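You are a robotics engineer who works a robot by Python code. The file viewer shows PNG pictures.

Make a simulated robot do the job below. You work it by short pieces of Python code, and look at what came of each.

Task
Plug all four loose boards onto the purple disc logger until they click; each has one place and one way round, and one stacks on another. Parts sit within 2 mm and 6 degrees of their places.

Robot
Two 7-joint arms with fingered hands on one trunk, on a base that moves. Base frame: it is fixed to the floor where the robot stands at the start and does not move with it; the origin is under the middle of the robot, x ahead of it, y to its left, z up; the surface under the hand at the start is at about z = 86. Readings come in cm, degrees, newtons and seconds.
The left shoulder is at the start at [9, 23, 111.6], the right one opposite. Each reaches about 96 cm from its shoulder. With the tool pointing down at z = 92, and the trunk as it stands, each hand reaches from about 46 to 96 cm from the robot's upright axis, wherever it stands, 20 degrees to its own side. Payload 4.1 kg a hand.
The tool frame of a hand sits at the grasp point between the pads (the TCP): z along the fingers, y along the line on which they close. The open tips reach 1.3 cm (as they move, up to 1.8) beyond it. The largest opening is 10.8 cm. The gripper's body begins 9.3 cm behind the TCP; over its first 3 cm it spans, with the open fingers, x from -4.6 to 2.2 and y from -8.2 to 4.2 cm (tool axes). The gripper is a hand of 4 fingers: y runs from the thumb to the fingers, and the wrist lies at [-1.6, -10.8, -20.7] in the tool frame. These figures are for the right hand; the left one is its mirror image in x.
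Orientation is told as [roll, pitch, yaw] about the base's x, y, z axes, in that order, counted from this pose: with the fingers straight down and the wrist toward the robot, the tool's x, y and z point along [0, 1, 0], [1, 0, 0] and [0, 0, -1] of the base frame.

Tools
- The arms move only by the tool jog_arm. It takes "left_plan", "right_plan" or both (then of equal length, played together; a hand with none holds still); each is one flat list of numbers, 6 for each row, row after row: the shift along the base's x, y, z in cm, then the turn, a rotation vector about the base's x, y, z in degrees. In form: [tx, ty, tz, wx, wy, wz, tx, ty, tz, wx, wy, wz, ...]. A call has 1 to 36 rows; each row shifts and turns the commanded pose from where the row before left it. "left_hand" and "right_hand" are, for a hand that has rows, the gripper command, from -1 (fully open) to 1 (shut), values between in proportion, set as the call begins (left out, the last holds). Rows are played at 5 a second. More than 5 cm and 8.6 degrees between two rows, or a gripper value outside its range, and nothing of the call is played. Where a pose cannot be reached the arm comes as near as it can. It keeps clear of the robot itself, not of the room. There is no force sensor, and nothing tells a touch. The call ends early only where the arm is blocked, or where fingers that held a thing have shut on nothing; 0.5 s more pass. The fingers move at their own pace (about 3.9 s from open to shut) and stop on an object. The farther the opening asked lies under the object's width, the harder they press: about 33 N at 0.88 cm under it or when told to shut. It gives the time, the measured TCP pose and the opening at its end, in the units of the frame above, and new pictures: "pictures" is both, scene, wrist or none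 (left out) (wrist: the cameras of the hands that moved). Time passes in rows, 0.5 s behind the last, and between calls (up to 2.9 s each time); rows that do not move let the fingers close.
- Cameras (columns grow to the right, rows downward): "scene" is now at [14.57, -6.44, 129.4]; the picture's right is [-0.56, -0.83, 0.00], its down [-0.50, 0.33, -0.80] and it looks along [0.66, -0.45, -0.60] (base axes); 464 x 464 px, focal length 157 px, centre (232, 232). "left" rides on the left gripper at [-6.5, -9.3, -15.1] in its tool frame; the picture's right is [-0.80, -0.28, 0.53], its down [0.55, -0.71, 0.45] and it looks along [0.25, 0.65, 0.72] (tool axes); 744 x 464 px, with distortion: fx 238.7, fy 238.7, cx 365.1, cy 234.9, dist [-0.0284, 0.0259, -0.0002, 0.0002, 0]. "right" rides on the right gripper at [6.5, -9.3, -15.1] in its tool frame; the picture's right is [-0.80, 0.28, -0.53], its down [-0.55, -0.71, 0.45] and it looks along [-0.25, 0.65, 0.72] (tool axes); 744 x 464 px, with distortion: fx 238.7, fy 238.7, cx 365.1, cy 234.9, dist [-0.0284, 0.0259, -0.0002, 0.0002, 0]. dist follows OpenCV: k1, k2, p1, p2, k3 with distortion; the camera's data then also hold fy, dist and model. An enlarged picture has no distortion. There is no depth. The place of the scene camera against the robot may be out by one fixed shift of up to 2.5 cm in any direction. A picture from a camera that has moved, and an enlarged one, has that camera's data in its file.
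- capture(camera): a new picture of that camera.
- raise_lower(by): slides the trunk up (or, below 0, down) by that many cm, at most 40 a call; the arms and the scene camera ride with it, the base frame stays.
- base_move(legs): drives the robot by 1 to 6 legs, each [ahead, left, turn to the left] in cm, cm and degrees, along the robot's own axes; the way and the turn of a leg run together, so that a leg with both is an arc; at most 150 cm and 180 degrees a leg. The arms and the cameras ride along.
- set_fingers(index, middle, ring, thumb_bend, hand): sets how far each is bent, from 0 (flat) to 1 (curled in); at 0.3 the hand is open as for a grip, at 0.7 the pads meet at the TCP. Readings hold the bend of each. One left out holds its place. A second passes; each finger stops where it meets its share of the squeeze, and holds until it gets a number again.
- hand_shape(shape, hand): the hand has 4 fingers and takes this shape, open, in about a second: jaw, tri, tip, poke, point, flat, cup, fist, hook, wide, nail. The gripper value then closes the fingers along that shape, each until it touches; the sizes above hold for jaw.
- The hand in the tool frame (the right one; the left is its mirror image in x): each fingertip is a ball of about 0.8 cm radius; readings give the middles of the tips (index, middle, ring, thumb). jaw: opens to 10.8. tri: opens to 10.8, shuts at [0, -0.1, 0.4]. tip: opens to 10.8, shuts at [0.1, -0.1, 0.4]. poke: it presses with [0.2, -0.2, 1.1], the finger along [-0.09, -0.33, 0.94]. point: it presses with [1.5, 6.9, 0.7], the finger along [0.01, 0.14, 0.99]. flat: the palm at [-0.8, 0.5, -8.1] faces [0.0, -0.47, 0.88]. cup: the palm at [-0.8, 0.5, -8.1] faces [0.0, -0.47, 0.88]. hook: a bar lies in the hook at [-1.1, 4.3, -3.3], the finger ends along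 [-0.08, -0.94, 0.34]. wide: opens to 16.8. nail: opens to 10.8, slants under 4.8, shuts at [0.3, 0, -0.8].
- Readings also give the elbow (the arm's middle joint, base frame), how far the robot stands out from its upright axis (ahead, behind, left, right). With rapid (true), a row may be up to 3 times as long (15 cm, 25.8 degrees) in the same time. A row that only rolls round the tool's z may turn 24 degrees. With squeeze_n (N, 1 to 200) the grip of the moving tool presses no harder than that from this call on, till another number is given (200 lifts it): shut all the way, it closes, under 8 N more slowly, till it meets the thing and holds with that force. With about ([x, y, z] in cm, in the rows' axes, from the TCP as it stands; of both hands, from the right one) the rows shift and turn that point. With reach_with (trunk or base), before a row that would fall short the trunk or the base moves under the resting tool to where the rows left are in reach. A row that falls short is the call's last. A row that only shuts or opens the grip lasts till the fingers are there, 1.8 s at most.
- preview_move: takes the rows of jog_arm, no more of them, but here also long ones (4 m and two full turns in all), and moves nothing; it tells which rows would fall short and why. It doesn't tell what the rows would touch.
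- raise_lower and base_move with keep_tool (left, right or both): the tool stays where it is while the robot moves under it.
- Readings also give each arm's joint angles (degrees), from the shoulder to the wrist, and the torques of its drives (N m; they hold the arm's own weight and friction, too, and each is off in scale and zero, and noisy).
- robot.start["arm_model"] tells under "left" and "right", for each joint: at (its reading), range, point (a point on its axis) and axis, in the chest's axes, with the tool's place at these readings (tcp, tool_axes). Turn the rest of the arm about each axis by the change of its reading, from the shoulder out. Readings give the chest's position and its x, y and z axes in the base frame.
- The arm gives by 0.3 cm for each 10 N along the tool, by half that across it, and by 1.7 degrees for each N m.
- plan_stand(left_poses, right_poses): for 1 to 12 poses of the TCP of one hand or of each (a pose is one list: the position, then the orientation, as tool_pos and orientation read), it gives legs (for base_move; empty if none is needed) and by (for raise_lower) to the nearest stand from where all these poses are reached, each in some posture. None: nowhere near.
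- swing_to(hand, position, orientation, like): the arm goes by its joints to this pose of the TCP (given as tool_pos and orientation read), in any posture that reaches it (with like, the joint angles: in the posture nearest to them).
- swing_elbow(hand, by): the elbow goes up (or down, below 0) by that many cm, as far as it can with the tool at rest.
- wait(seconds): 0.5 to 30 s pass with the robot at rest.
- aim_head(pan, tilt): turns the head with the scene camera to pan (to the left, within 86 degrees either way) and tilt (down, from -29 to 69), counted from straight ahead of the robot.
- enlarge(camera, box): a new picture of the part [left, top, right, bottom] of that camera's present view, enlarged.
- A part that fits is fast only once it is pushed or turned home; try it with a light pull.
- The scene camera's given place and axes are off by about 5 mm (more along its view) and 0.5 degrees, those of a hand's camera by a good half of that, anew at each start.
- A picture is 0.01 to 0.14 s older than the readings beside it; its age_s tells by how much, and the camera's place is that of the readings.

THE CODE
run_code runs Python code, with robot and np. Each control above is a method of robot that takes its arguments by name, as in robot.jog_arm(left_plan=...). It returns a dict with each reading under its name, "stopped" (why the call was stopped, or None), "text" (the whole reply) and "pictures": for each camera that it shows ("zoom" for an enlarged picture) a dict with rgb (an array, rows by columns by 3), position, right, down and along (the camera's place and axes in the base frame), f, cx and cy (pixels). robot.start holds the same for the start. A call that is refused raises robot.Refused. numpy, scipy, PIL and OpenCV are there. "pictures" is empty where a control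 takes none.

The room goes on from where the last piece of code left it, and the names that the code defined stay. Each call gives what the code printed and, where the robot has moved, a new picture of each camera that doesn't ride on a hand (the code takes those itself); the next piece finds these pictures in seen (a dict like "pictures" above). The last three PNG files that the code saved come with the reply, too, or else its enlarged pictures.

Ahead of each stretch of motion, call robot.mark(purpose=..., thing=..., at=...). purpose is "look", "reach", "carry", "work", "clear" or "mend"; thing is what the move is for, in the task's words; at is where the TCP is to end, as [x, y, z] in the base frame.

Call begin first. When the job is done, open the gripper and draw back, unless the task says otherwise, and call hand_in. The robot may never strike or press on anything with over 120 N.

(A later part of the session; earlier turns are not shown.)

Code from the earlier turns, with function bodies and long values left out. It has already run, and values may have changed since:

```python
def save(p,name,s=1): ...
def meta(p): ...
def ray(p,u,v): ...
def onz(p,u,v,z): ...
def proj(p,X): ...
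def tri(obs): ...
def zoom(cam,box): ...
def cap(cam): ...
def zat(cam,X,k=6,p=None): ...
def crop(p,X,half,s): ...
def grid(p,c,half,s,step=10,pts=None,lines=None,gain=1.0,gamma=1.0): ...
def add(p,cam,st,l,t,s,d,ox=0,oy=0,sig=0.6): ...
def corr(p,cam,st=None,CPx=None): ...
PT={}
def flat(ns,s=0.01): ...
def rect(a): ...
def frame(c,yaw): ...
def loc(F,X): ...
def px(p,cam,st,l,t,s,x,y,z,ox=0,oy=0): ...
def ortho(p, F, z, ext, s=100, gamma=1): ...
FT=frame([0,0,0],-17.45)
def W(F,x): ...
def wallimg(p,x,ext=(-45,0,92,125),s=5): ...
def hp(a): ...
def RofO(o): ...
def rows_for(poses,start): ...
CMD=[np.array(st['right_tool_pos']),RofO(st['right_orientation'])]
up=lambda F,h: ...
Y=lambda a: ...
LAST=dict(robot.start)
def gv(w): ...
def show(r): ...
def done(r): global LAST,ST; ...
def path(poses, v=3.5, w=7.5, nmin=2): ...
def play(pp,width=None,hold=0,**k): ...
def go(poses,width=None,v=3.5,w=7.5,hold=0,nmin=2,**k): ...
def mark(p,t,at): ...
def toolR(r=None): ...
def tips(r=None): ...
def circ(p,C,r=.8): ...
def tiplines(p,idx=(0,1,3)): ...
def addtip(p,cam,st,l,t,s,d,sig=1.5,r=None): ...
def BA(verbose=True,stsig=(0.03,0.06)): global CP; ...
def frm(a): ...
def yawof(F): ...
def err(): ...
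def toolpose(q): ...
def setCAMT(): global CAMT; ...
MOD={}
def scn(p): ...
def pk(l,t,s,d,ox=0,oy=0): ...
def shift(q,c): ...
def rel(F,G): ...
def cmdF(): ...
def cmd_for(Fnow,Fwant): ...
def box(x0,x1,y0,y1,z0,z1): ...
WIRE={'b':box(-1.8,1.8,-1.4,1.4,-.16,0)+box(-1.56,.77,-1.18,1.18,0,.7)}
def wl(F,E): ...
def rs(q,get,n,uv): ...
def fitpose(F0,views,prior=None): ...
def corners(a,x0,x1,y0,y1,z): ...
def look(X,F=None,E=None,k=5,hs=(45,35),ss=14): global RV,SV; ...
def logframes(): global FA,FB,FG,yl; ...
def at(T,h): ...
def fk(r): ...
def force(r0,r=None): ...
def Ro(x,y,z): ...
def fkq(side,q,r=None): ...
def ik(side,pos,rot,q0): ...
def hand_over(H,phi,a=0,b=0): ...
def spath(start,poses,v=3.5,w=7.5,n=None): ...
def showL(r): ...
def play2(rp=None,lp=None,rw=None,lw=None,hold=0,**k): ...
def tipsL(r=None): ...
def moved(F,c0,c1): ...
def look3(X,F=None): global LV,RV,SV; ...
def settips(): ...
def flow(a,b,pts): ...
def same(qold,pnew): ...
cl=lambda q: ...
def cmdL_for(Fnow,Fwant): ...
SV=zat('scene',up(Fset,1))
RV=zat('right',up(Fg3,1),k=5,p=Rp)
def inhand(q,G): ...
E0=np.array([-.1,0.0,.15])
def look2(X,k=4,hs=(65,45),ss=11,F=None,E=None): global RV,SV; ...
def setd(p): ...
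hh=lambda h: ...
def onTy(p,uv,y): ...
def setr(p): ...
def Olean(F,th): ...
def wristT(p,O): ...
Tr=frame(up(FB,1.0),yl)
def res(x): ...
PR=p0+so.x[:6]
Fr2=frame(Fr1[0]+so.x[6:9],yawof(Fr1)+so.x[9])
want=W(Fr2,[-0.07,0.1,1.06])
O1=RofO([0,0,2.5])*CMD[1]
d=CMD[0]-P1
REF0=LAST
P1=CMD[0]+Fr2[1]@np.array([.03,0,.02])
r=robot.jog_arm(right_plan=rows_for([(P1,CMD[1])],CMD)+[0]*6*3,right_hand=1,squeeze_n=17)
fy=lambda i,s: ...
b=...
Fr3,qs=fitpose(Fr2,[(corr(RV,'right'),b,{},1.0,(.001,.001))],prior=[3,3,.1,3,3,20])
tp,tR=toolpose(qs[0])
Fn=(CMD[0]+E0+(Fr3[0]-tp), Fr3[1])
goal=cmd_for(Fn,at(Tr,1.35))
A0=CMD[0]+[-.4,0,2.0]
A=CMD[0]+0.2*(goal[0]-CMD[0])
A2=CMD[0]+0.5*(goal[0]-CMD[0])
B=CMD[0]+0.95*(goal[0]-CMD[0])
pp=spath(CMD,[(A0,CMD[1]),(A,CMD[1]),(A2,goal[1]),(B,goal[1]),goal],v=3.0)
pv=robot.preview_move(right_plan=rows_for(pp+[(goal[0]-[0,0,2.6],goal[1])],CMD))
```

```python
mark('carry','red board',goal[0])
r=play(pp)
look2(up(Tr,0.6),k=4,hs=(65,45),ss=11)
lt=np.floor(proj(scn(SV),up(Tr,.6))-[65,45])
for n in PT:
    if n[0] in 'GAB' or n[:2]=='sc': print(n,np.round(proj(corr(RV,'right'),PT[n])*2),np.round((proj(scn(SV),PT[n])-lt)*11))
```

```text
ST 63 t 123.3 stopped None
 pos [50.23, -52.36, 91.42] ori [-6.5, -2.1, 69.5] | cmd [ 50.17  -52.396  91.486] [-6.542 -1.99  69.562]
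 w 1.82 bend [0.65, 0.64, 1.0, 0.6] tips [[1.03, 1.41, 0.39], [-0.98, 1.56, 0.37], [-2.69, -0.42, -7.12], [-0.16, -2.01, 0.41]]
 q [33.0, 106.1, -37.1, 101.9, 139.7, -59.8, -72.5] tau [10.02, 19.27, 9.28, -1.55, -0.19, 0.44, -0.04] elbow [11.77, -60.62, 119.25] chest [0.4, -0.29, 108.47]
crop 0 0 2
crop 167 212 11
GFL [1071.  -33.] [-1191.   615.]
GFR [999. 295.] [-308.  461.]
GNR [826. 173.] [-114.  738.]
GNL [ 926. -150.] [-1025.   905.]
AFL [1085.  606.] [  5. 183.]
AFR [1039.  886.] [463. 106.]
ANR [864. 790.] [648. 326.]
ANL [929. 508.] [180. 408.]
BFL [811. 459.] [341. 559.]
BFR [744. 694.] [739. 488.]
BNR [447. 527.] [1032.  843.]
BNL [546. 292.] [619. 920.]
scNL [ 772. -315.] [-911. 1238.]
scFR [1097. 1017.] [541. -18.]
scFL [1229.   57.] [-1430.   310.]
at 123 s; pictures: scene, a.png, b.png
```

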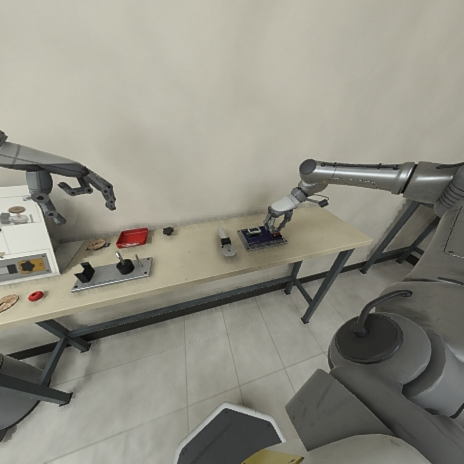

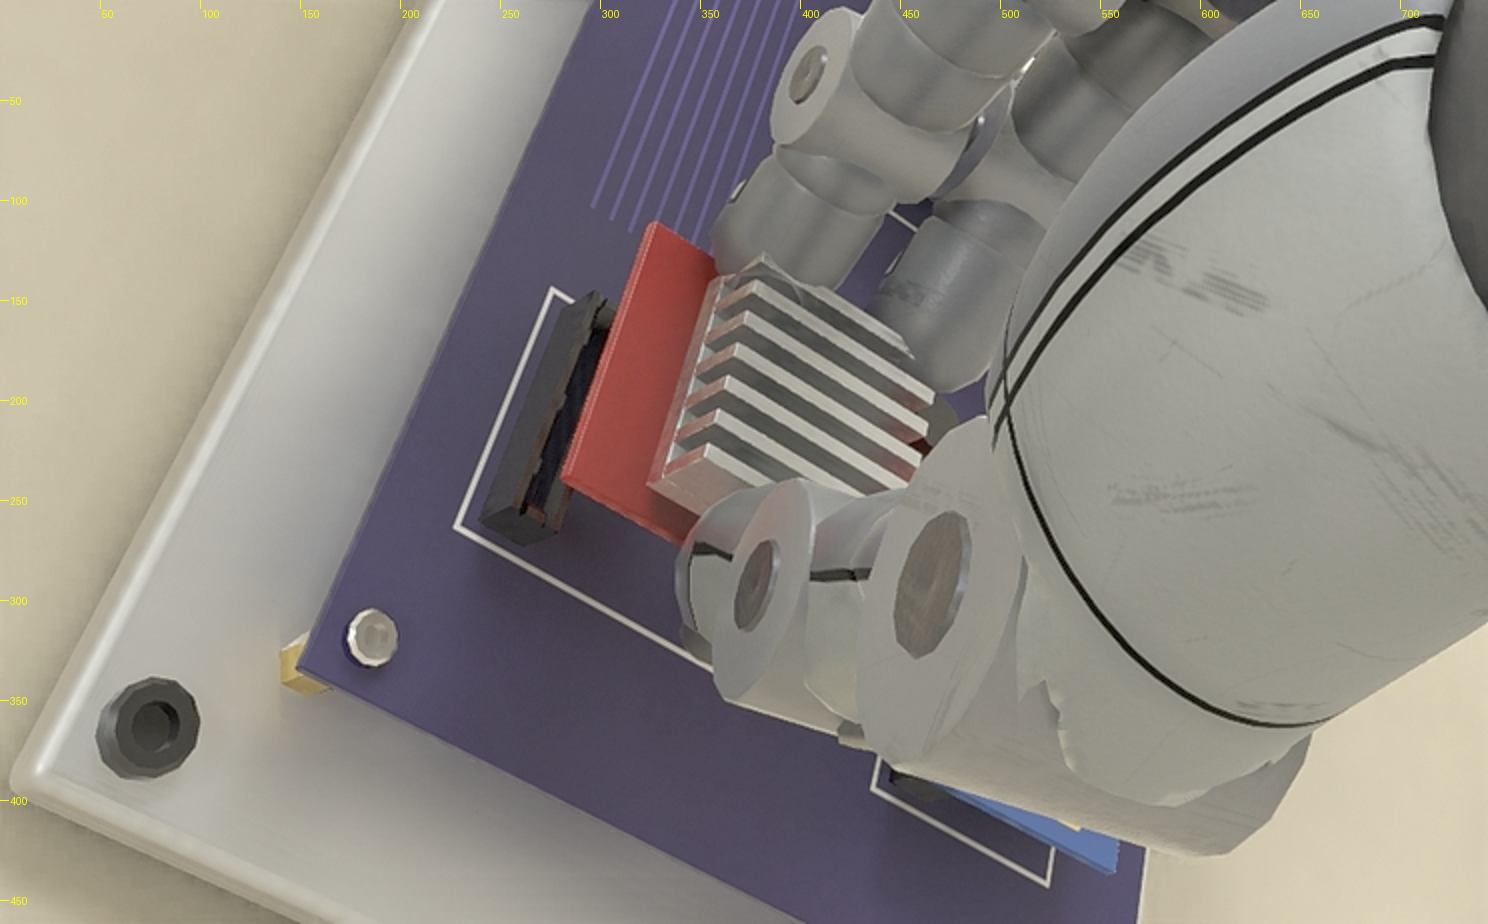

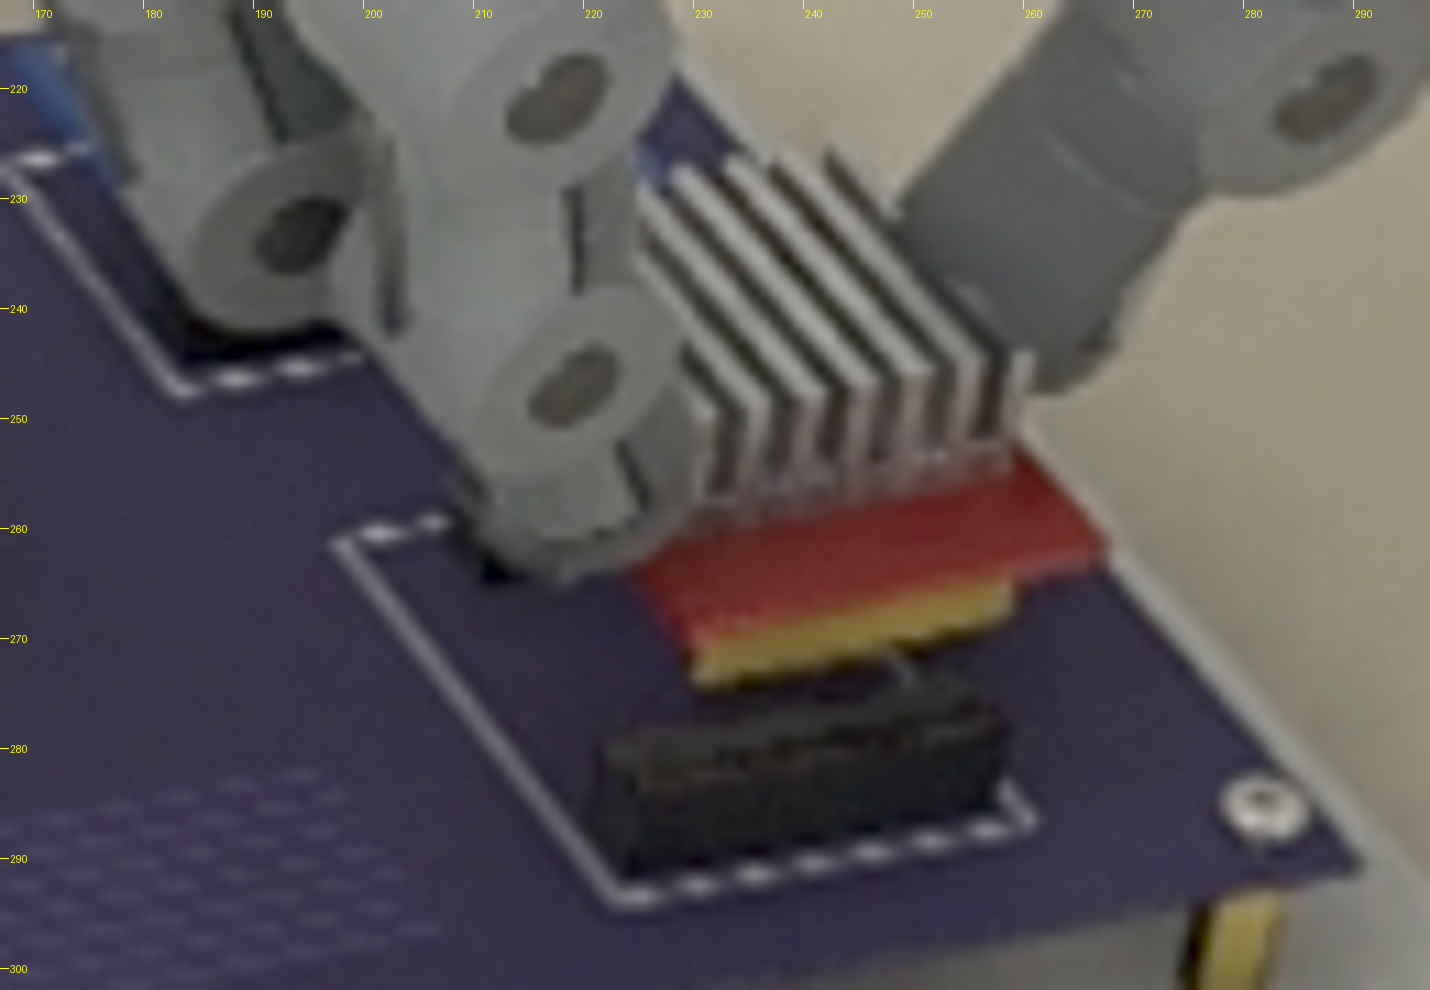

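```python
b=pk(0,0,2,dict(rNL=(657,220),rNR=(566,473),rhNL=(765,253),rhNR=(704,457),r0NR=(646,484),r0NL=(712,280),rf1F=(932,406),rf2F=(925,438)))
l=pk(0,0,2,dict(BNL=(553,290),BNR=(457,526),ANR=(873,788),AFR=(1047,884)))
l.update(pk(0,0,2,{'BNR-BFR':(708,668),'GNR-GFR':(903,221)}))
bs=pk(167,212,11,dict(rNL=(689,624),rNR=(1114,546),r0NR=(1012,470),rf1F=(631,187)))
del bs['rf1F']
MOD['rf2N']=np.array([PR[2],fy(2,0)-.08,PR[5]]);MOD['rf4N']=np.array([PR[2],fy(4,0)-.08,PR[5]]);MOD['rf3Fc']=np.array([PR[3],fy(3,0)-.08,PR[5]])
bs.update(pk(167,212,11,dict(rf2N=(812,396),rf4N=(918,375),rf3Fc=(679,166))))
LSR=pk(167,212,11,dict(BFL=(338,542),BNL=(617,901),BNR=(1032,824),ANL=(179,390)))
Fc,qs=fitpose(at(Tr,1.35),[(corr(RV,'right'),b,l,1.0,(.15,.3)),(scn(SV),bs,LSR,.4,(.15,.1))])
print(rel(Tr,Fc))
tp,tR=toolpose(qs[0]); print(loc(Fc,tp), np.round([loc(Fc,tp+tR@np.array(t)) for t in LAST['right_fingertips']],2))
SK=box(-1.89,-1.31,-1.33,1.33,-1,-.265)
save(grid(qs[1],up(Tr,.6),(65,45),11,10,gamma=.65,lines=wl(Fc,WIRE['r'])+wl(Tr,SK)),'b.png')
save(grid(qs[0],(372,231),(372,231),2,50,gamma=.65,lines=wl(Fc,WIRE['r'])+wl(Tr,SK)),'a.png')
```

```text
{'rNL': [-0.1, -0.2], 'rNR': [0.0, -0.2], 'rhNL': [0.8, -1.4], 'rhNR': [-0.4, 0.2], 'r0NR': [-0.0, 0.4], 'r0NL': [-0.1, 1.1], 'rf1F': [0.2, 0.2], 'rf2F': [0.3, -0.2]} {'BNL': [0.3, 0.5], 'BNR': [-0.4, 0.0], 'ANR': [-0.5, -0.1], 'AFR': [0.1, -0.2], 'BNR-BFR': [0.3], 'GNR-GFR': [-0.1]}
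{'rNL': [0.2, 0.3], 'rNR': [0.1, -0.3], 'r0NR': [-0.5, 0.3], 'rf2N': [0.0, -0.2], 'rf4N': [-0.0, -0.1], 'rf3Fc': [0.3, 0.3]} {'BFL': [0.1, -0.1], 'BNL': [0.1, -0.0], 'BNR': [-0.2, -0.0], 'ANL': [-0.1, -0.0]}
sd [0.019 0.016 0.023 0.532 0.482 0.32 ] cams [-0.046 -0.019 -0.017  0.018  0.129 -0.043 -0.026 -0.01  -0.088  0.027
  0.024 -0.006]
(array([-0.075, -0.034,  1.353]), array([-0.718, -0.85 ,  0.496]))
[-0.088  0.157  1.003] [[-0.99  1.64  0.58]
 [ 1.01  1.67  0.8 ]
 [ 1.87 -0.72  8.32]
 [-0.   -1.84  0.52]]
crop 167 211 11
crop 0 0 2
at 123 s; pictures: b.png, a.png
```

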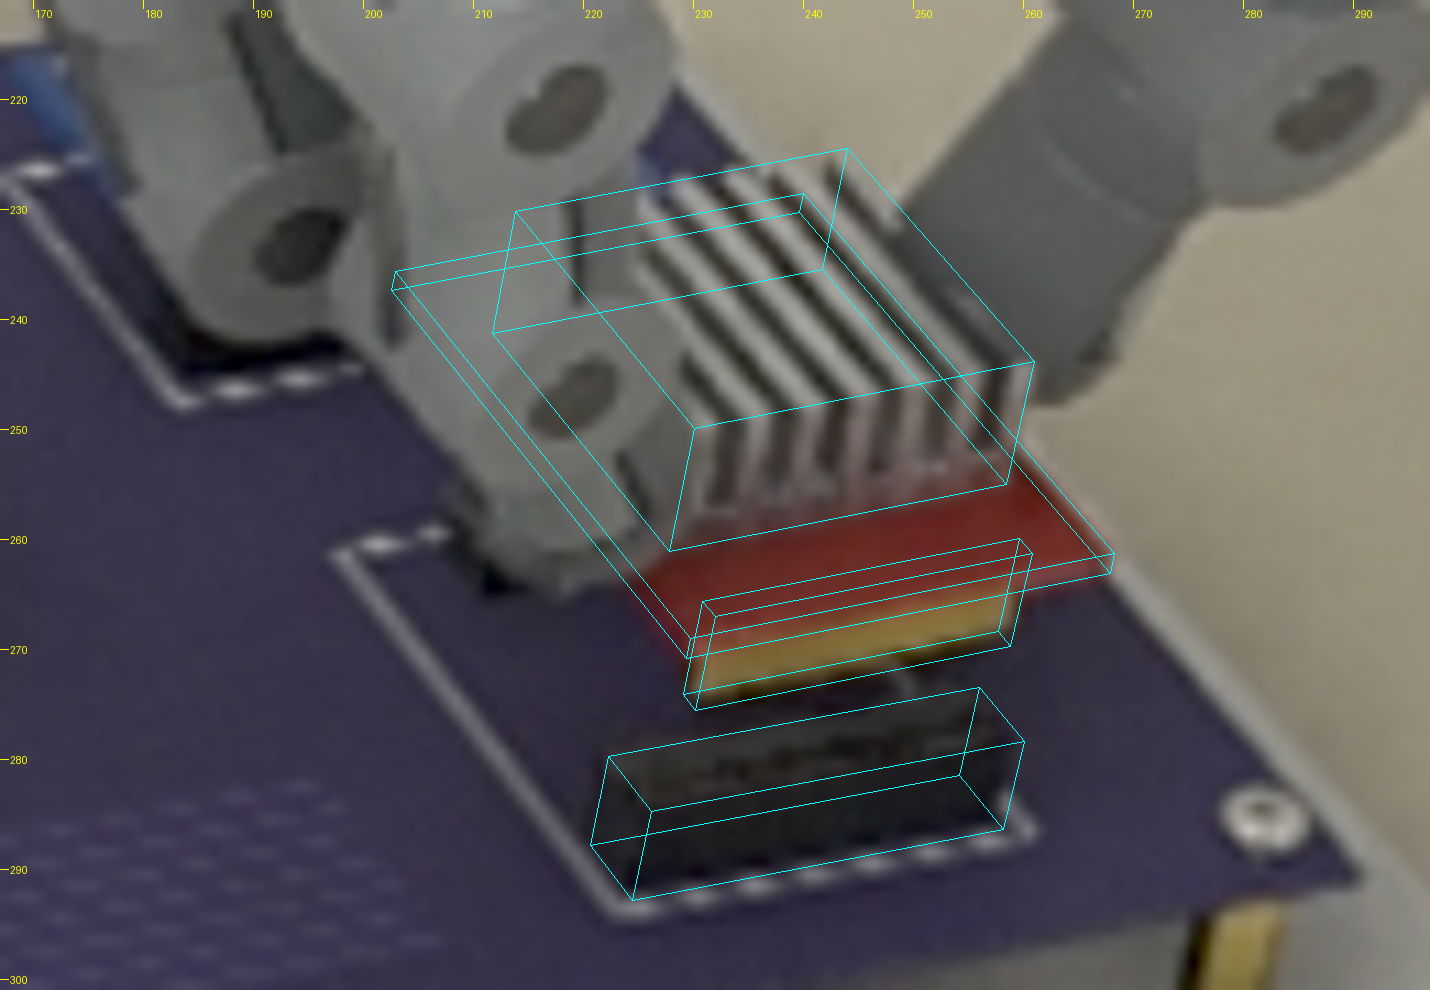

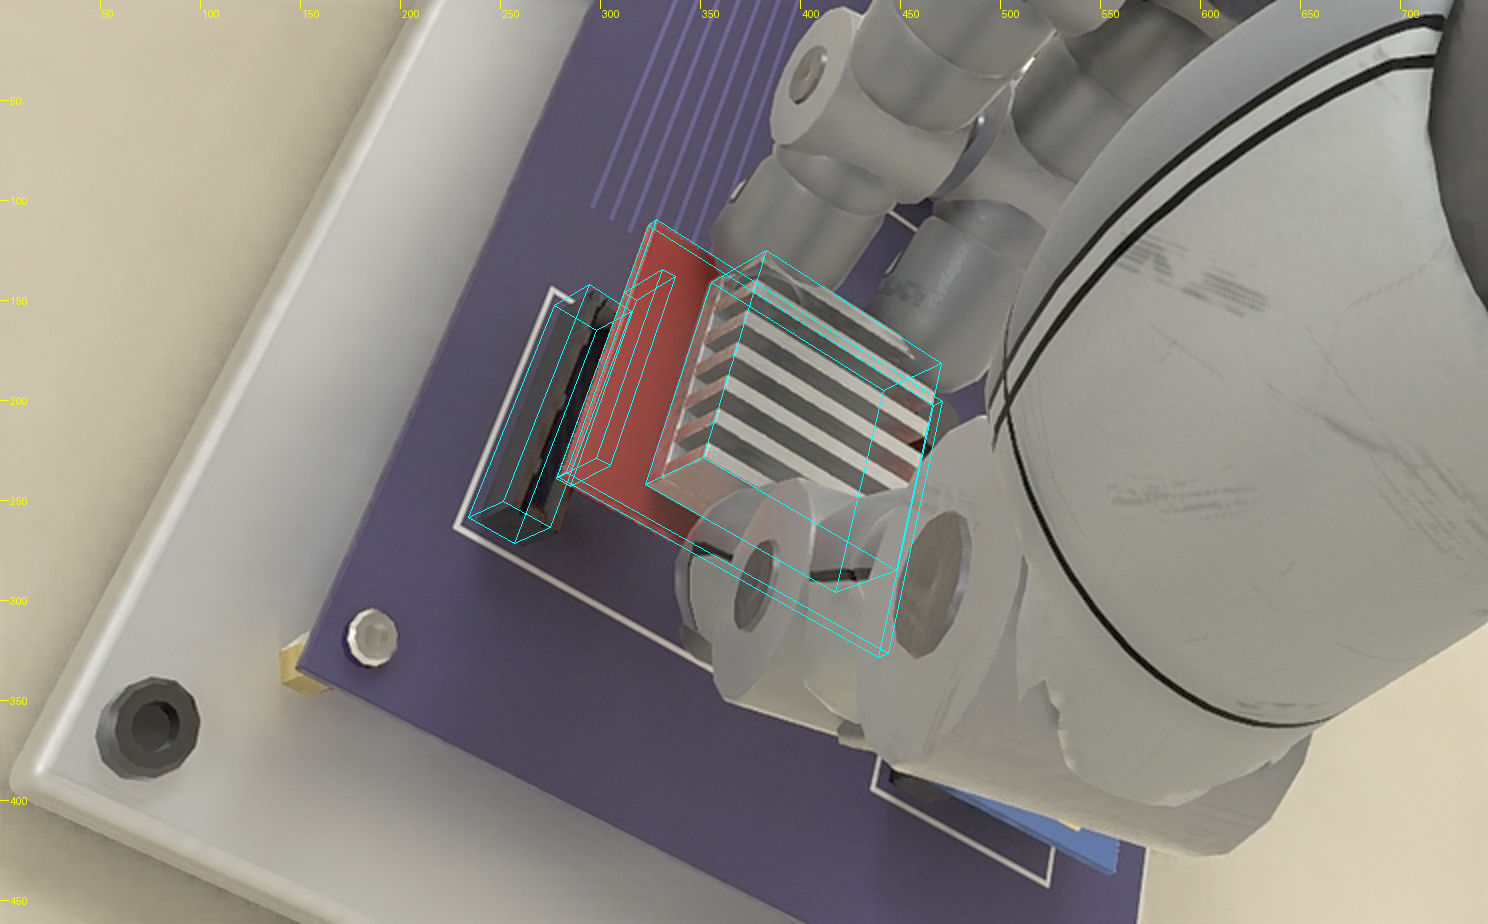

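```python
REF=LAST
C0=cmd_for(Fc,at(Tr,0.0))
r=play([hh(h) for h in (1.1,0.85,0.65,0.48,0.35)])
print(err(),force(REF))
look2(up(Tr,.6))
```

```text
ST 64 t 124.8 stopped None
 pos [50.29, -52.21, 90.76] ori [-5.7, -2.9, 69.2] | cmd [ 50.263 -52.403  90.486] [-5.649 -2.655 69.035]
 w 1.86 bend [0.66, 0.65, 1.0, 0.6] tips [[1.03, 1.41, 0.39], [-0.9, 1.52, 0.44], [-2.69, -0.42, -7.12], [-0.16, -2.01, 0.41]]
 q [32.5, 105.1, -37.3, 101.1, 139.8, -59.6, -72.5] tau [8.12, 17.23, 6.94, -0.73, -0.3, -0.2, -0.02] elbow [12.01, -60.63, 118.9] chest [0.39, -0.25, 108.48]
[0.027 0.193 0.274] [ 1.432 -0.485  5.101]
crop 0 0 2
crop 167 212 11
at 125 s; pictures: scene, a.png, b.png
```

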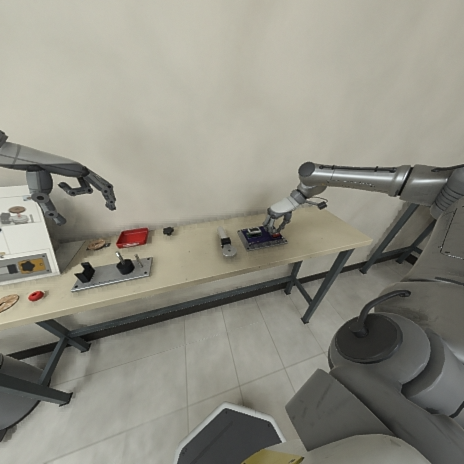

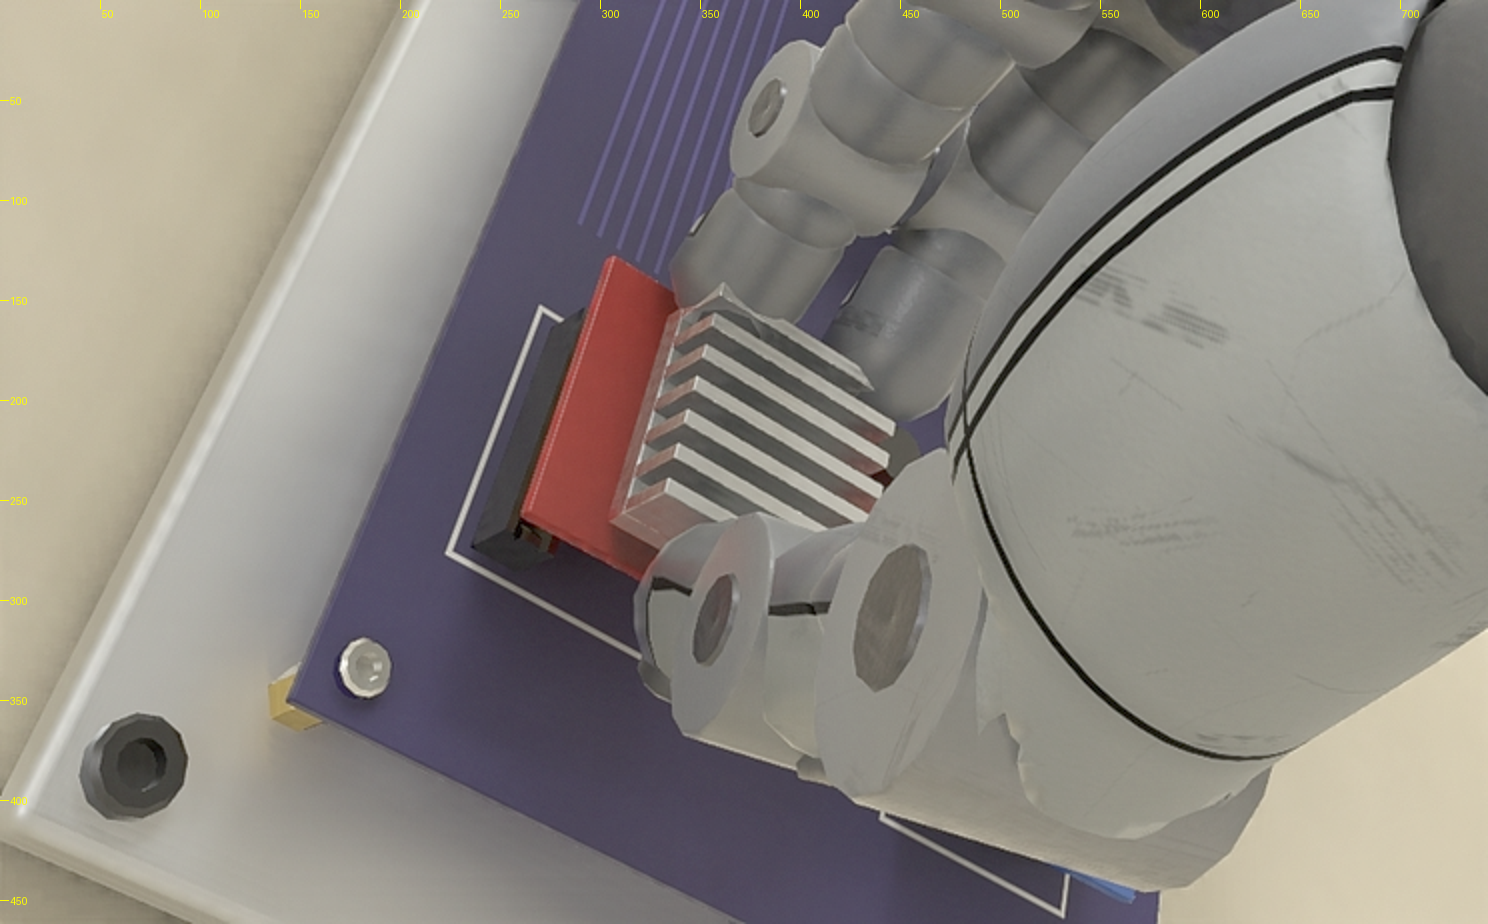

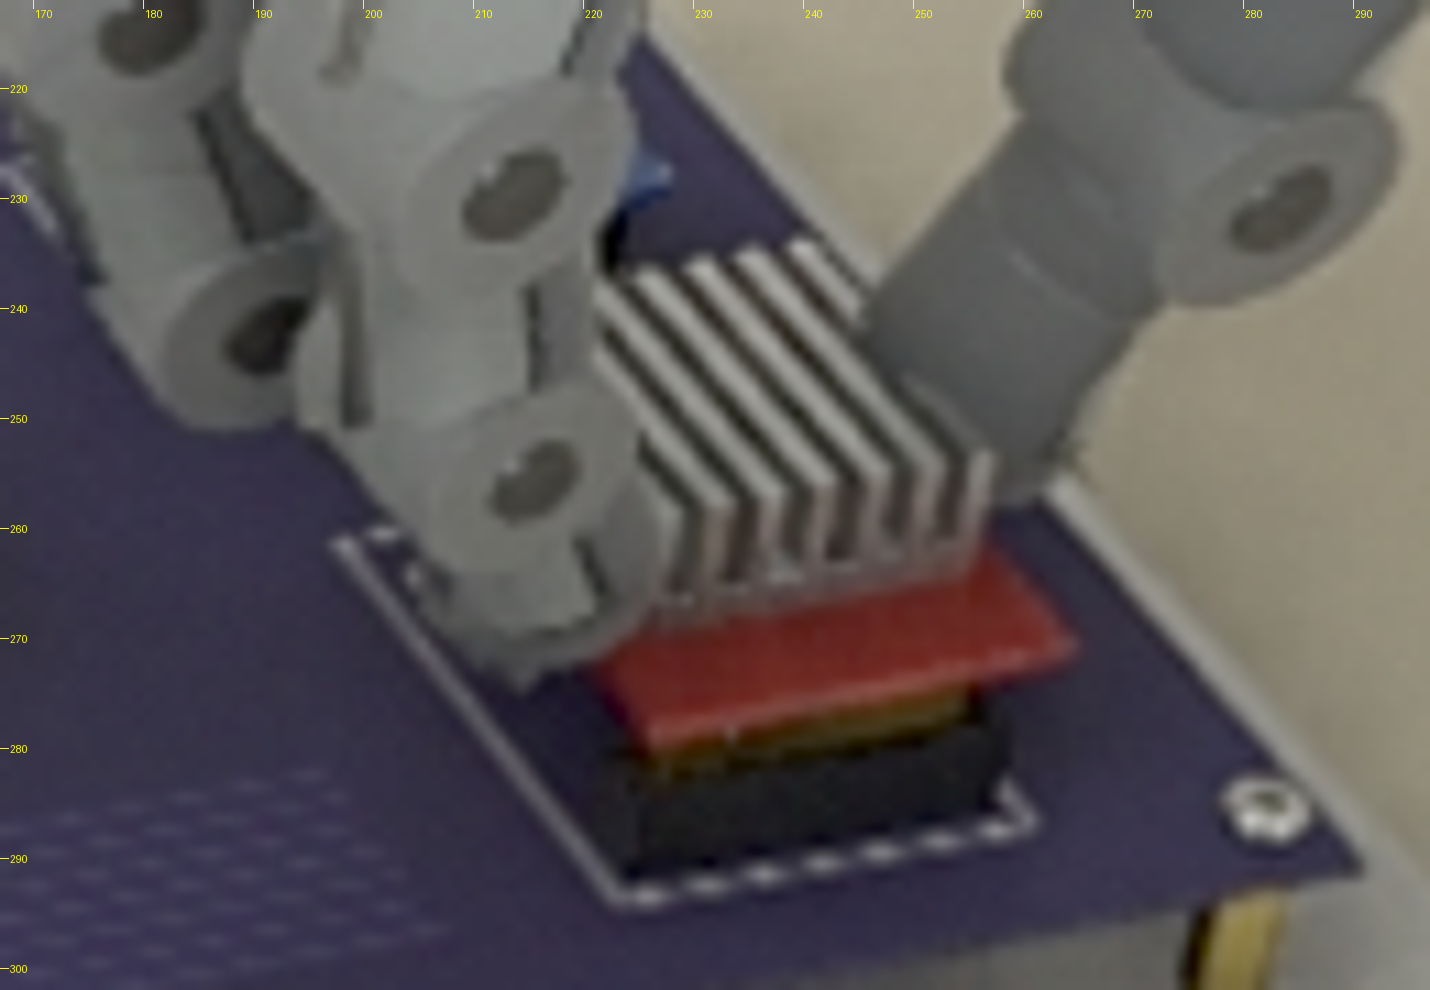

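```python
b=pk(0,0,2,dict(rNL=(616,255),rNR=(526,510),rhNL=(725,284),rhNR=(665,491),r0NR=(608,519),r0NL=(671,313),rf1F=(893,436),rf2F=(887,469)))
l=pk(0,0,2,dict(BNL=(542,308),BNR=(448,552),ANR=(882,817),AFR=(1062,915)))
l.update(pk(0,0,2,{'BNR-BFR':(638,657)}))
bs=pk(167,212,11,dict(rNL=(650,729),rNR=(1084,643),r0NR=(979,569),rf2N=(772,493),rf4N=(880,470),rf3Fc=(644,270)))
ls=pk(167,212,11,dict(BFL=(339,542),BNL=(618,901),BNR=(1034,824)))
Fc,qs=fitpose(at(Tr,.55),[(corr(RV,'right'),b,l,1.0,(.15,.3)),(scn(SV),bs,ls,.4,(.15,.1))])
print(rel(Tr,Fc))
tp,tR=toolpose(qs[0]); print(loc(Fc,tp))
```

```text
{'rNL': [-1.0, -0.6], 'rNR': [0.6, -0.9], 'rhNL': [0.1, -0.8], 'rhNR': [0.1, -0.2], 'r0NR': [-0.3, 0.4], 'r0NL': [-0.5, 1.6], 'rf1F': [0.3, 0.8], 'rf2F': [0.1, -0.1]} {'BNL': [0.0, 0.4], 'BNR': [0.1, -0.1], 'ANR': [-0.3, 0.4], 'AFR': [0.3, -0.2], 'BNR-BFR': [0.6]}
{'rNL': [0.5, -0.3], 'rNR': [-0.6, -0.3], 'r0NR': [-0.8, 0.2], 'rf2N': [0.3, 0.1], 'rf4N': [0.0, 0.2], 'rf3Fc': [0.3, -0.1]} {'BFL': [0.2, -0.0], 'BNL': [0.1, 0.1], 'BNR': [-0.2, 0.1]}
sd [0.02  0.016 0.023 0.563 0.488 0.335] cams [-0.057  0.116 -0.015 -0.06   0.072  0.083  0.006 -0.043 -0.108  0.036
  0.018 -0.006]
(array([-0.019,  0.049,  0.54 ]), array([-0.828, -0.384,  0.434]))
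[-0.052  0.206  0.923]
at 125 s; pictures: none, as the robot has not moved
```

```python
mark('work','red board',C0[0])
r=play([hh(h) for h in (0.15,-0.05,-0.28,-0.5,-0.72,-0.92,-1.12)])
print(err(),force(REF))
look2(up(Tr,.6))
```

```text
ST 65 t 126.7 stopped None
 pos [50.35, -52.31, 90.08] ori [-5.9, -2.9, 68.9] | cmd [ 50.263 -52.403  89.016] [-5.649 -2.655 69.035]
 w 1.99 bend [0.66, 0.65, 1.0, 0.6] tips [[1.01, 1.31, 0.42], [-0.92, 1.48, 0.28], [-2.69, -0.42, -7.12], [-0.16, -2.01, 0.41]]
 q [31.9, 104.4, -37.5, 100.8, 139.4, -59.1, -72.9] tau [2.79, 13.0, 1.57, 0.55, -1.04, -0.46, -0.25] elbow [12.22, -60.84, 118.53] chest [0.13, -0.08, 108.38]
[0.087 0.093 1.064] [-0.199 -0.429 19.332]
crop 0 0 2
crop 167 212 11
at 127 s; pictures: scene, a.png, b.png
```

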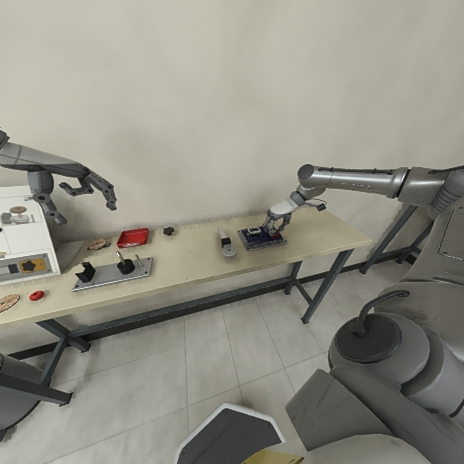

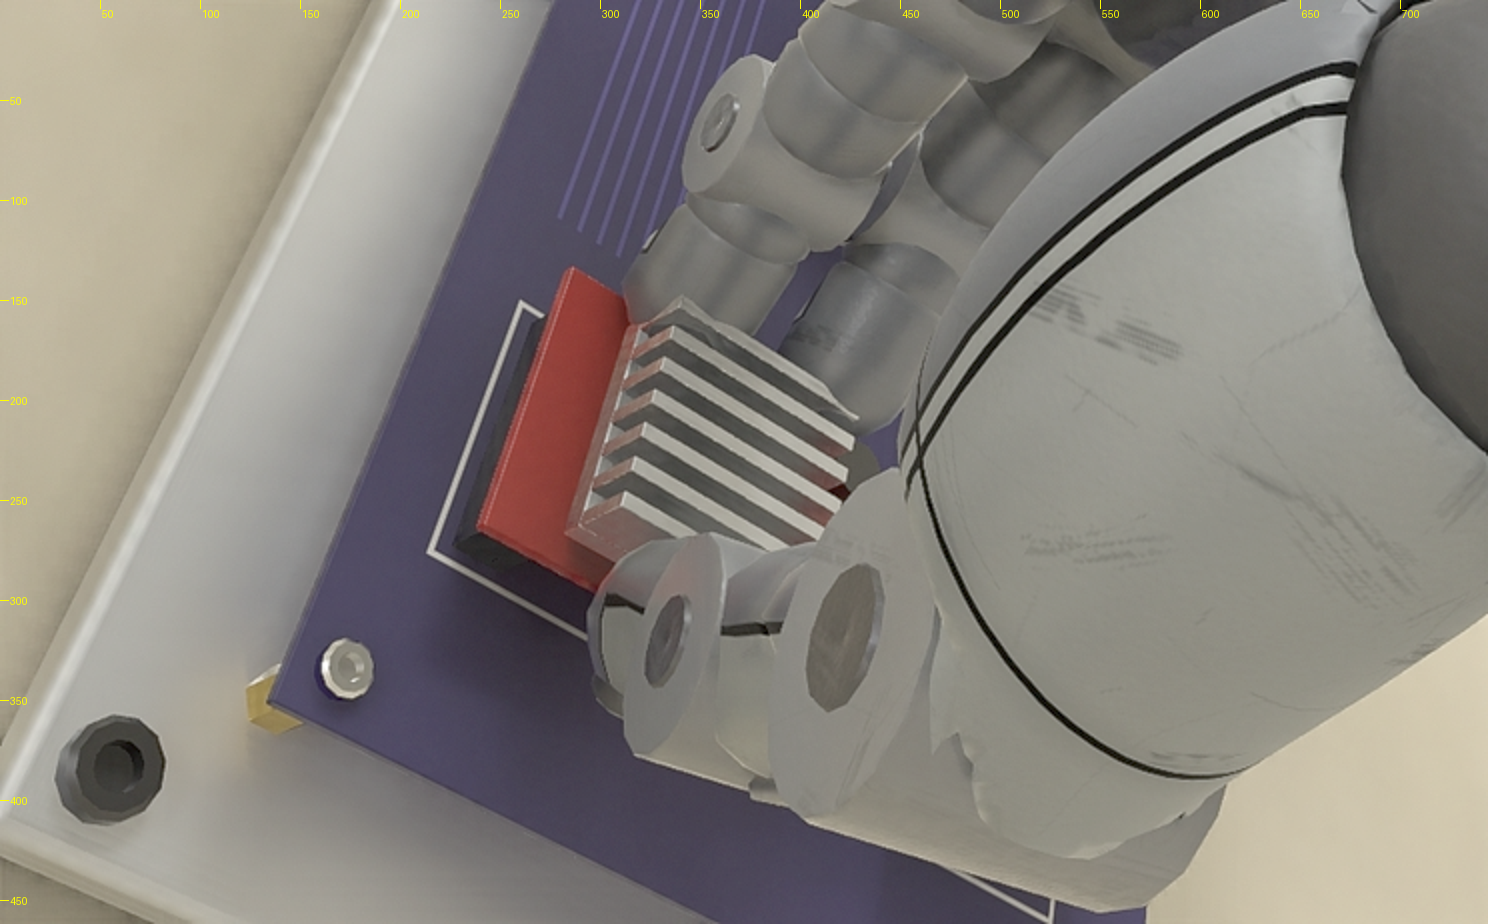

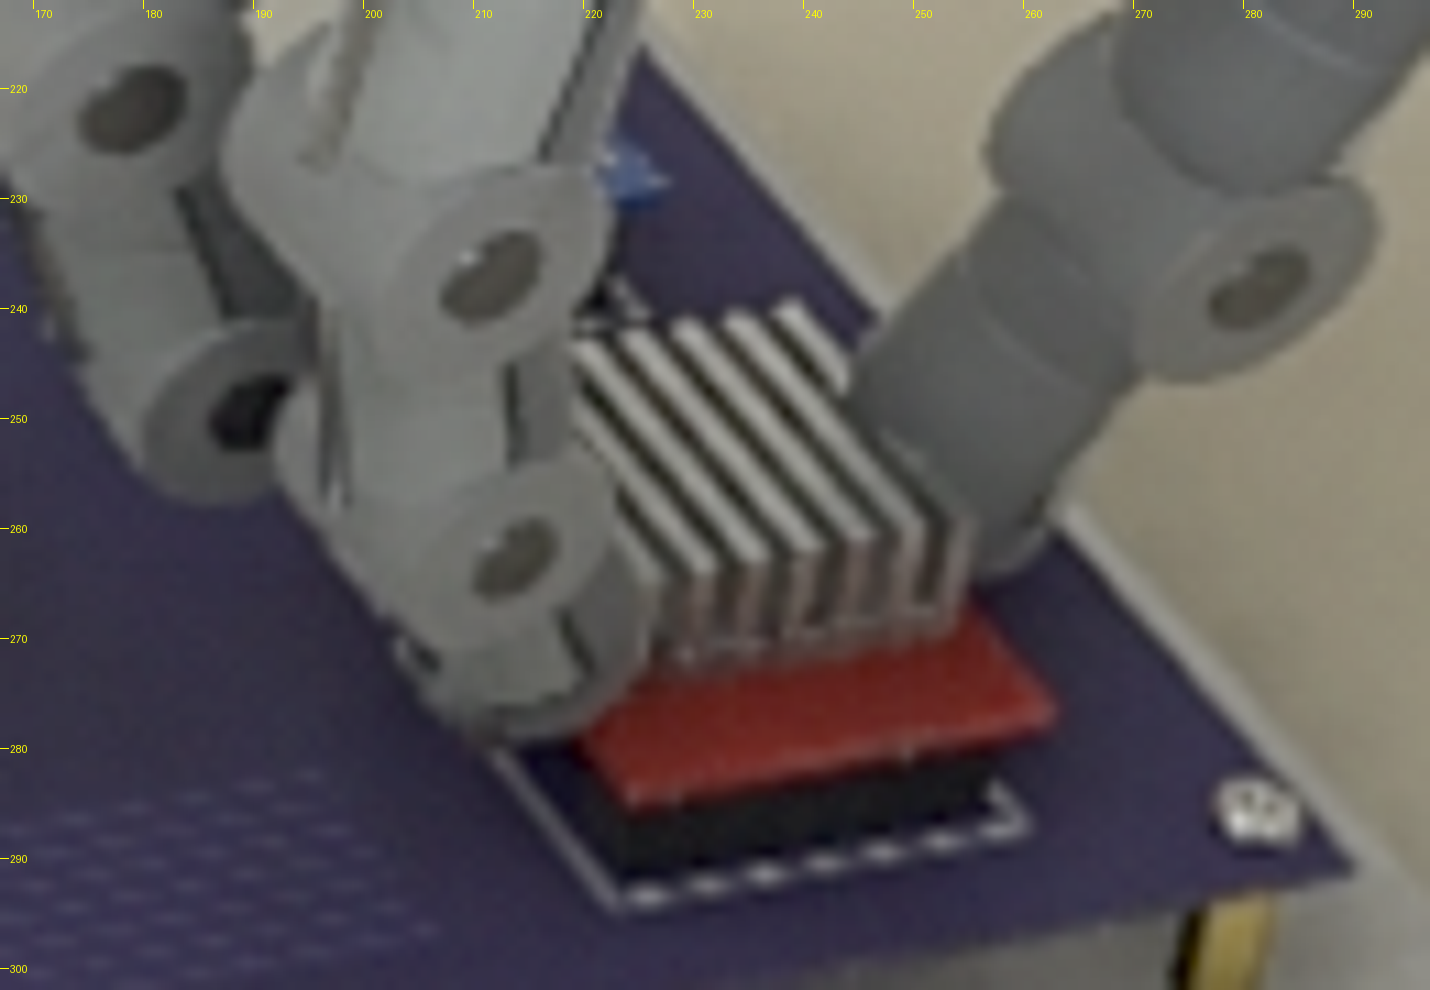

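```python
b=pk(0,0,2,dict(rNL=(574,266),rNR=(482,523),rhNL=(683,295),rhNR=(620,504),r0NR=(565,533),r0NL=(630,325),rf1F=(852,449),rf2F=(845,482)))
l=pk(0,0,2,dict(BNL=(522,303),BNR=(430,551),AFR=(1051,921)))
l.update(pk(0,0,2,{'BNR-BFR':(587,638),'ANR-AFR':(945,866)}))
bs=pk(167,212,11,dict(rNL=(629,797),rNR=(1060,710),r0NR=(957,633),rf2N=(754,559),rf4N=(860,536),rf3Fc=(630,331)))
ls=pk(167,212,11,dict(BNL=(617,902),BNR=(1026,824),ANR=(645,313)))
Fc,qs=fitpose(at(Tr,.0),[(corr(RV,'right'),b,l,1.0,(.3,.4)),(scn(SV),bs,ls,.4,(.3,.3))])
e=rel(Tr,Fc);print(e)
tp,tR=toolpose(qs[0]); print(loc(Fc,tp))
if abs(e[0][2])<.12:
    mark('work','red board',hh(.18)[0])
    r=play([hh(h) for h in (-.8,-.45,-.18,0.02,0.12,0.18)])
    print(err(),force(REF))
    look2(up(Tr,.6))
```

```text
{'rNL': [-1.1, -0.3], 'rNR': [0.4, -0.9], 'rhNL': [-0.0, -0.3], 'rhNR': [0.5, -0.1], 'r0NR': [-0.5, -0.1], 'r0NL': [-0.8, 1.5], 'rf1F': [0.4, 0.7], 'rf2F': [0.7, -0.1]} {'BNL': [0.3, 0.2], 'BNR': [-0.1, -0.0], 'AFR': [-0.2, 0.3], 'BNR-BFR': [-0.0], 'ANR-AFR': [0.6]}
{'rNL': [0.5, -0.6], 'rNR': [-0.5, -0.3], 'r0NR': [-0.7, 0.3], 'rf2N': [0.2, 0.1], 'rf4N': [0.1, 0.3], 'rf3Fc': [0.1, -0.0]} {'BNL': [-0.1, 0.2], 'BNR': [0.2, 0.2], 'ANR': [-0.0, -0.3]}
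sd [0.02  0.016 0.024 0.605 0.513 0.343] cams [-0.024  0.166  0.069 -0.214  0.043  0.029 -0.03  -0.106 -0.126  0.095
 -0.073 -0.041]
(array([-0.001,  0.05 ,  0.03 ]), array([-0.443, -1.218,  0.115]))
[-0.036  0.216  0.814]
ST 66 t 128.4 stopped None
 pos [50.26, -52.43, 90.29] ori [-5.5, -2.9, 69.1] | cmd [ 50.263 -52.403  90.316] [-5.649 -2.655 69.035]
 w 1.85 bend [0.65, 0.65, 1.0, 0.61] tips [[0.88, 1.39, 0.35], [-0.84, 1.51, 0.41], [-2.69, -0.42, -7.12], [-0.16, -2.01, 0.41]]
 q [32.0, 104.8, -37.3, 101.0, 139.7, -59.5, -72.7] tau [9.72, 19.68, 9.42, -1.94, -0.32, 0.59, -0.17] elbow [12.02, -60.93, 118.62] chest [0.36, -0.18, 108.52]
[-0.003 -0.027 -0.026] [-0.567  0.723 -0.002]
crop 0 0 2
crop 167 212 11
at 128 s; pictures: scene, a.png, b.png
```

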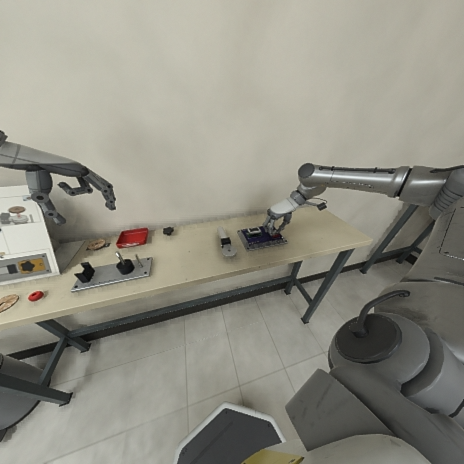

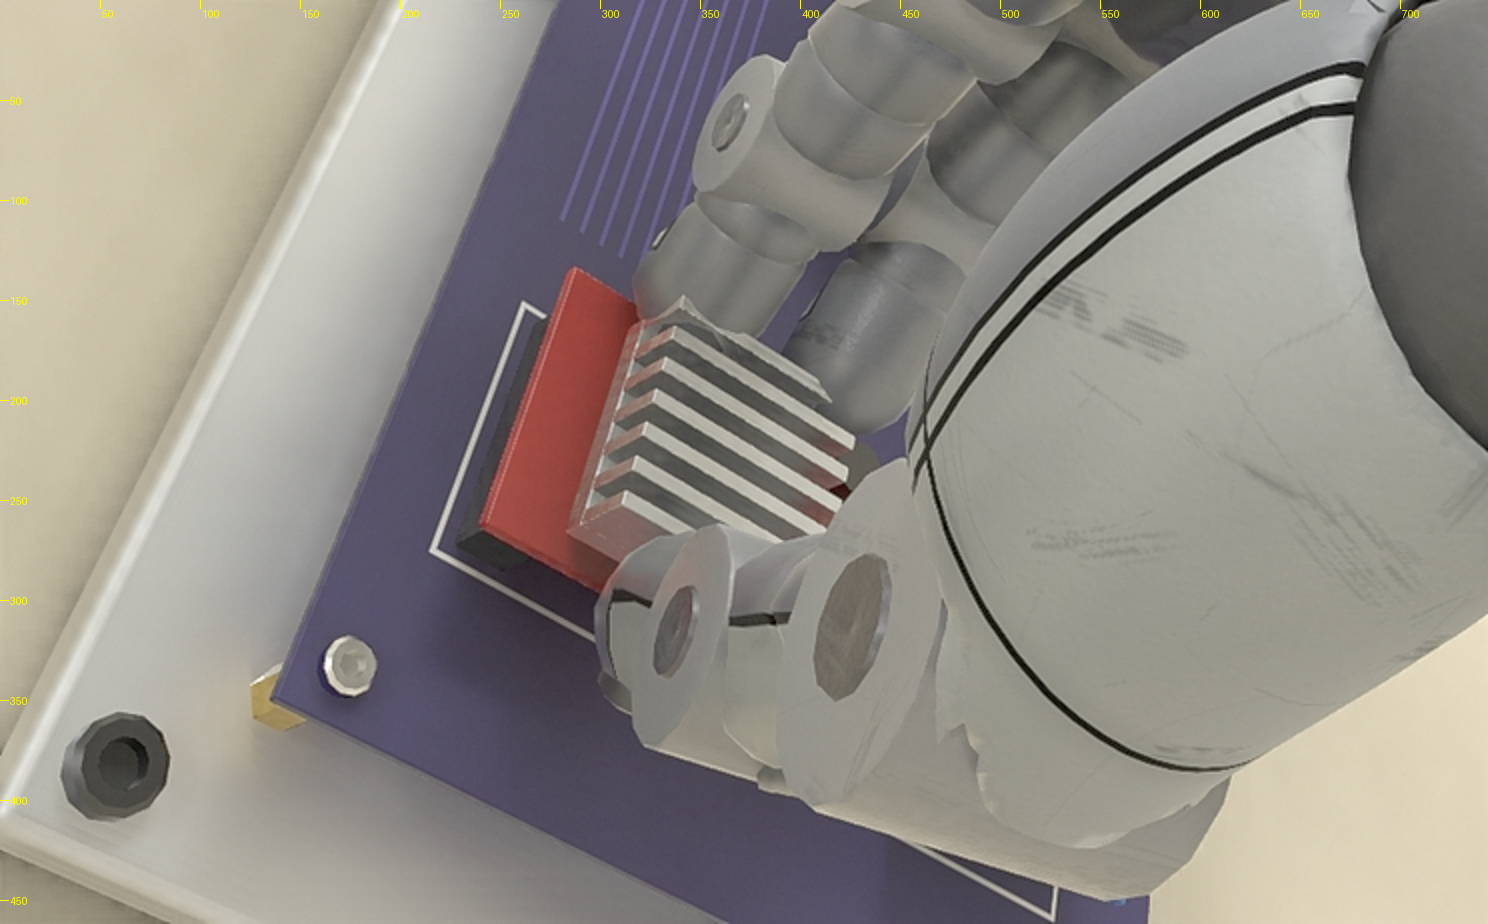

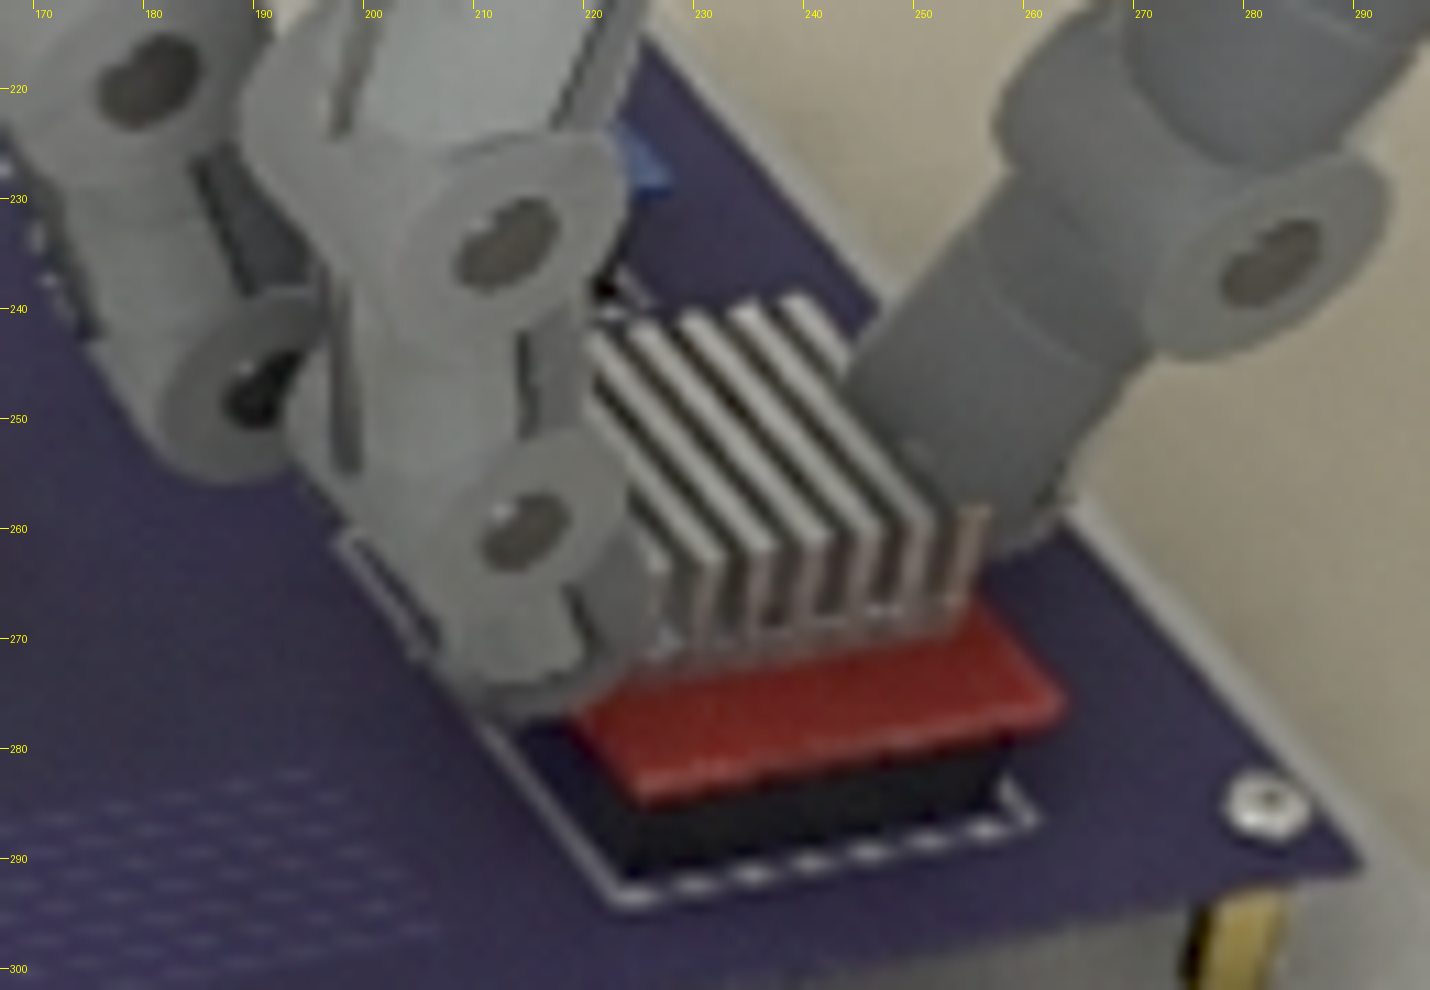

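```python
r=play([hh(h) for h in (0.28,0.35)])
print(err(),force(REF))
look2(up(Tr,.6))
```

```text
ST 67 t 129.3 stopped None
 pos [50.25, -52.4, 90.33] ori [-5.5, -2.9, 69.2] | cmd [ 50.263 -52.403  90.486] [-5.649 -2.655 69.035]
 w 1.77 bend [0.66, 0.65, 1.0, 0.61] tips [[0.88, 1.39, 0.35], [-0.89, 1.5, 0.41], [-2.69, -0.42, -7.12], [-0.16, -2.01, 0.41]]
 q [32.0, 104.9, -37.2, 101.3, 139.7, -59.4, -72.5] tau [12.57, 19.98, 10.46, -1.06, 0.13, 0.6, 0.07] elbow [12.21, -60.67, 118.53] chest [0.4, -0.22, 108.48]
[-0.013  0.003 -0.156] [-0.018 -1.231 -3.584]
crop 0 0 2
crop 167 212 11
at 129 s; pictures: scene, a.png, b.png
```

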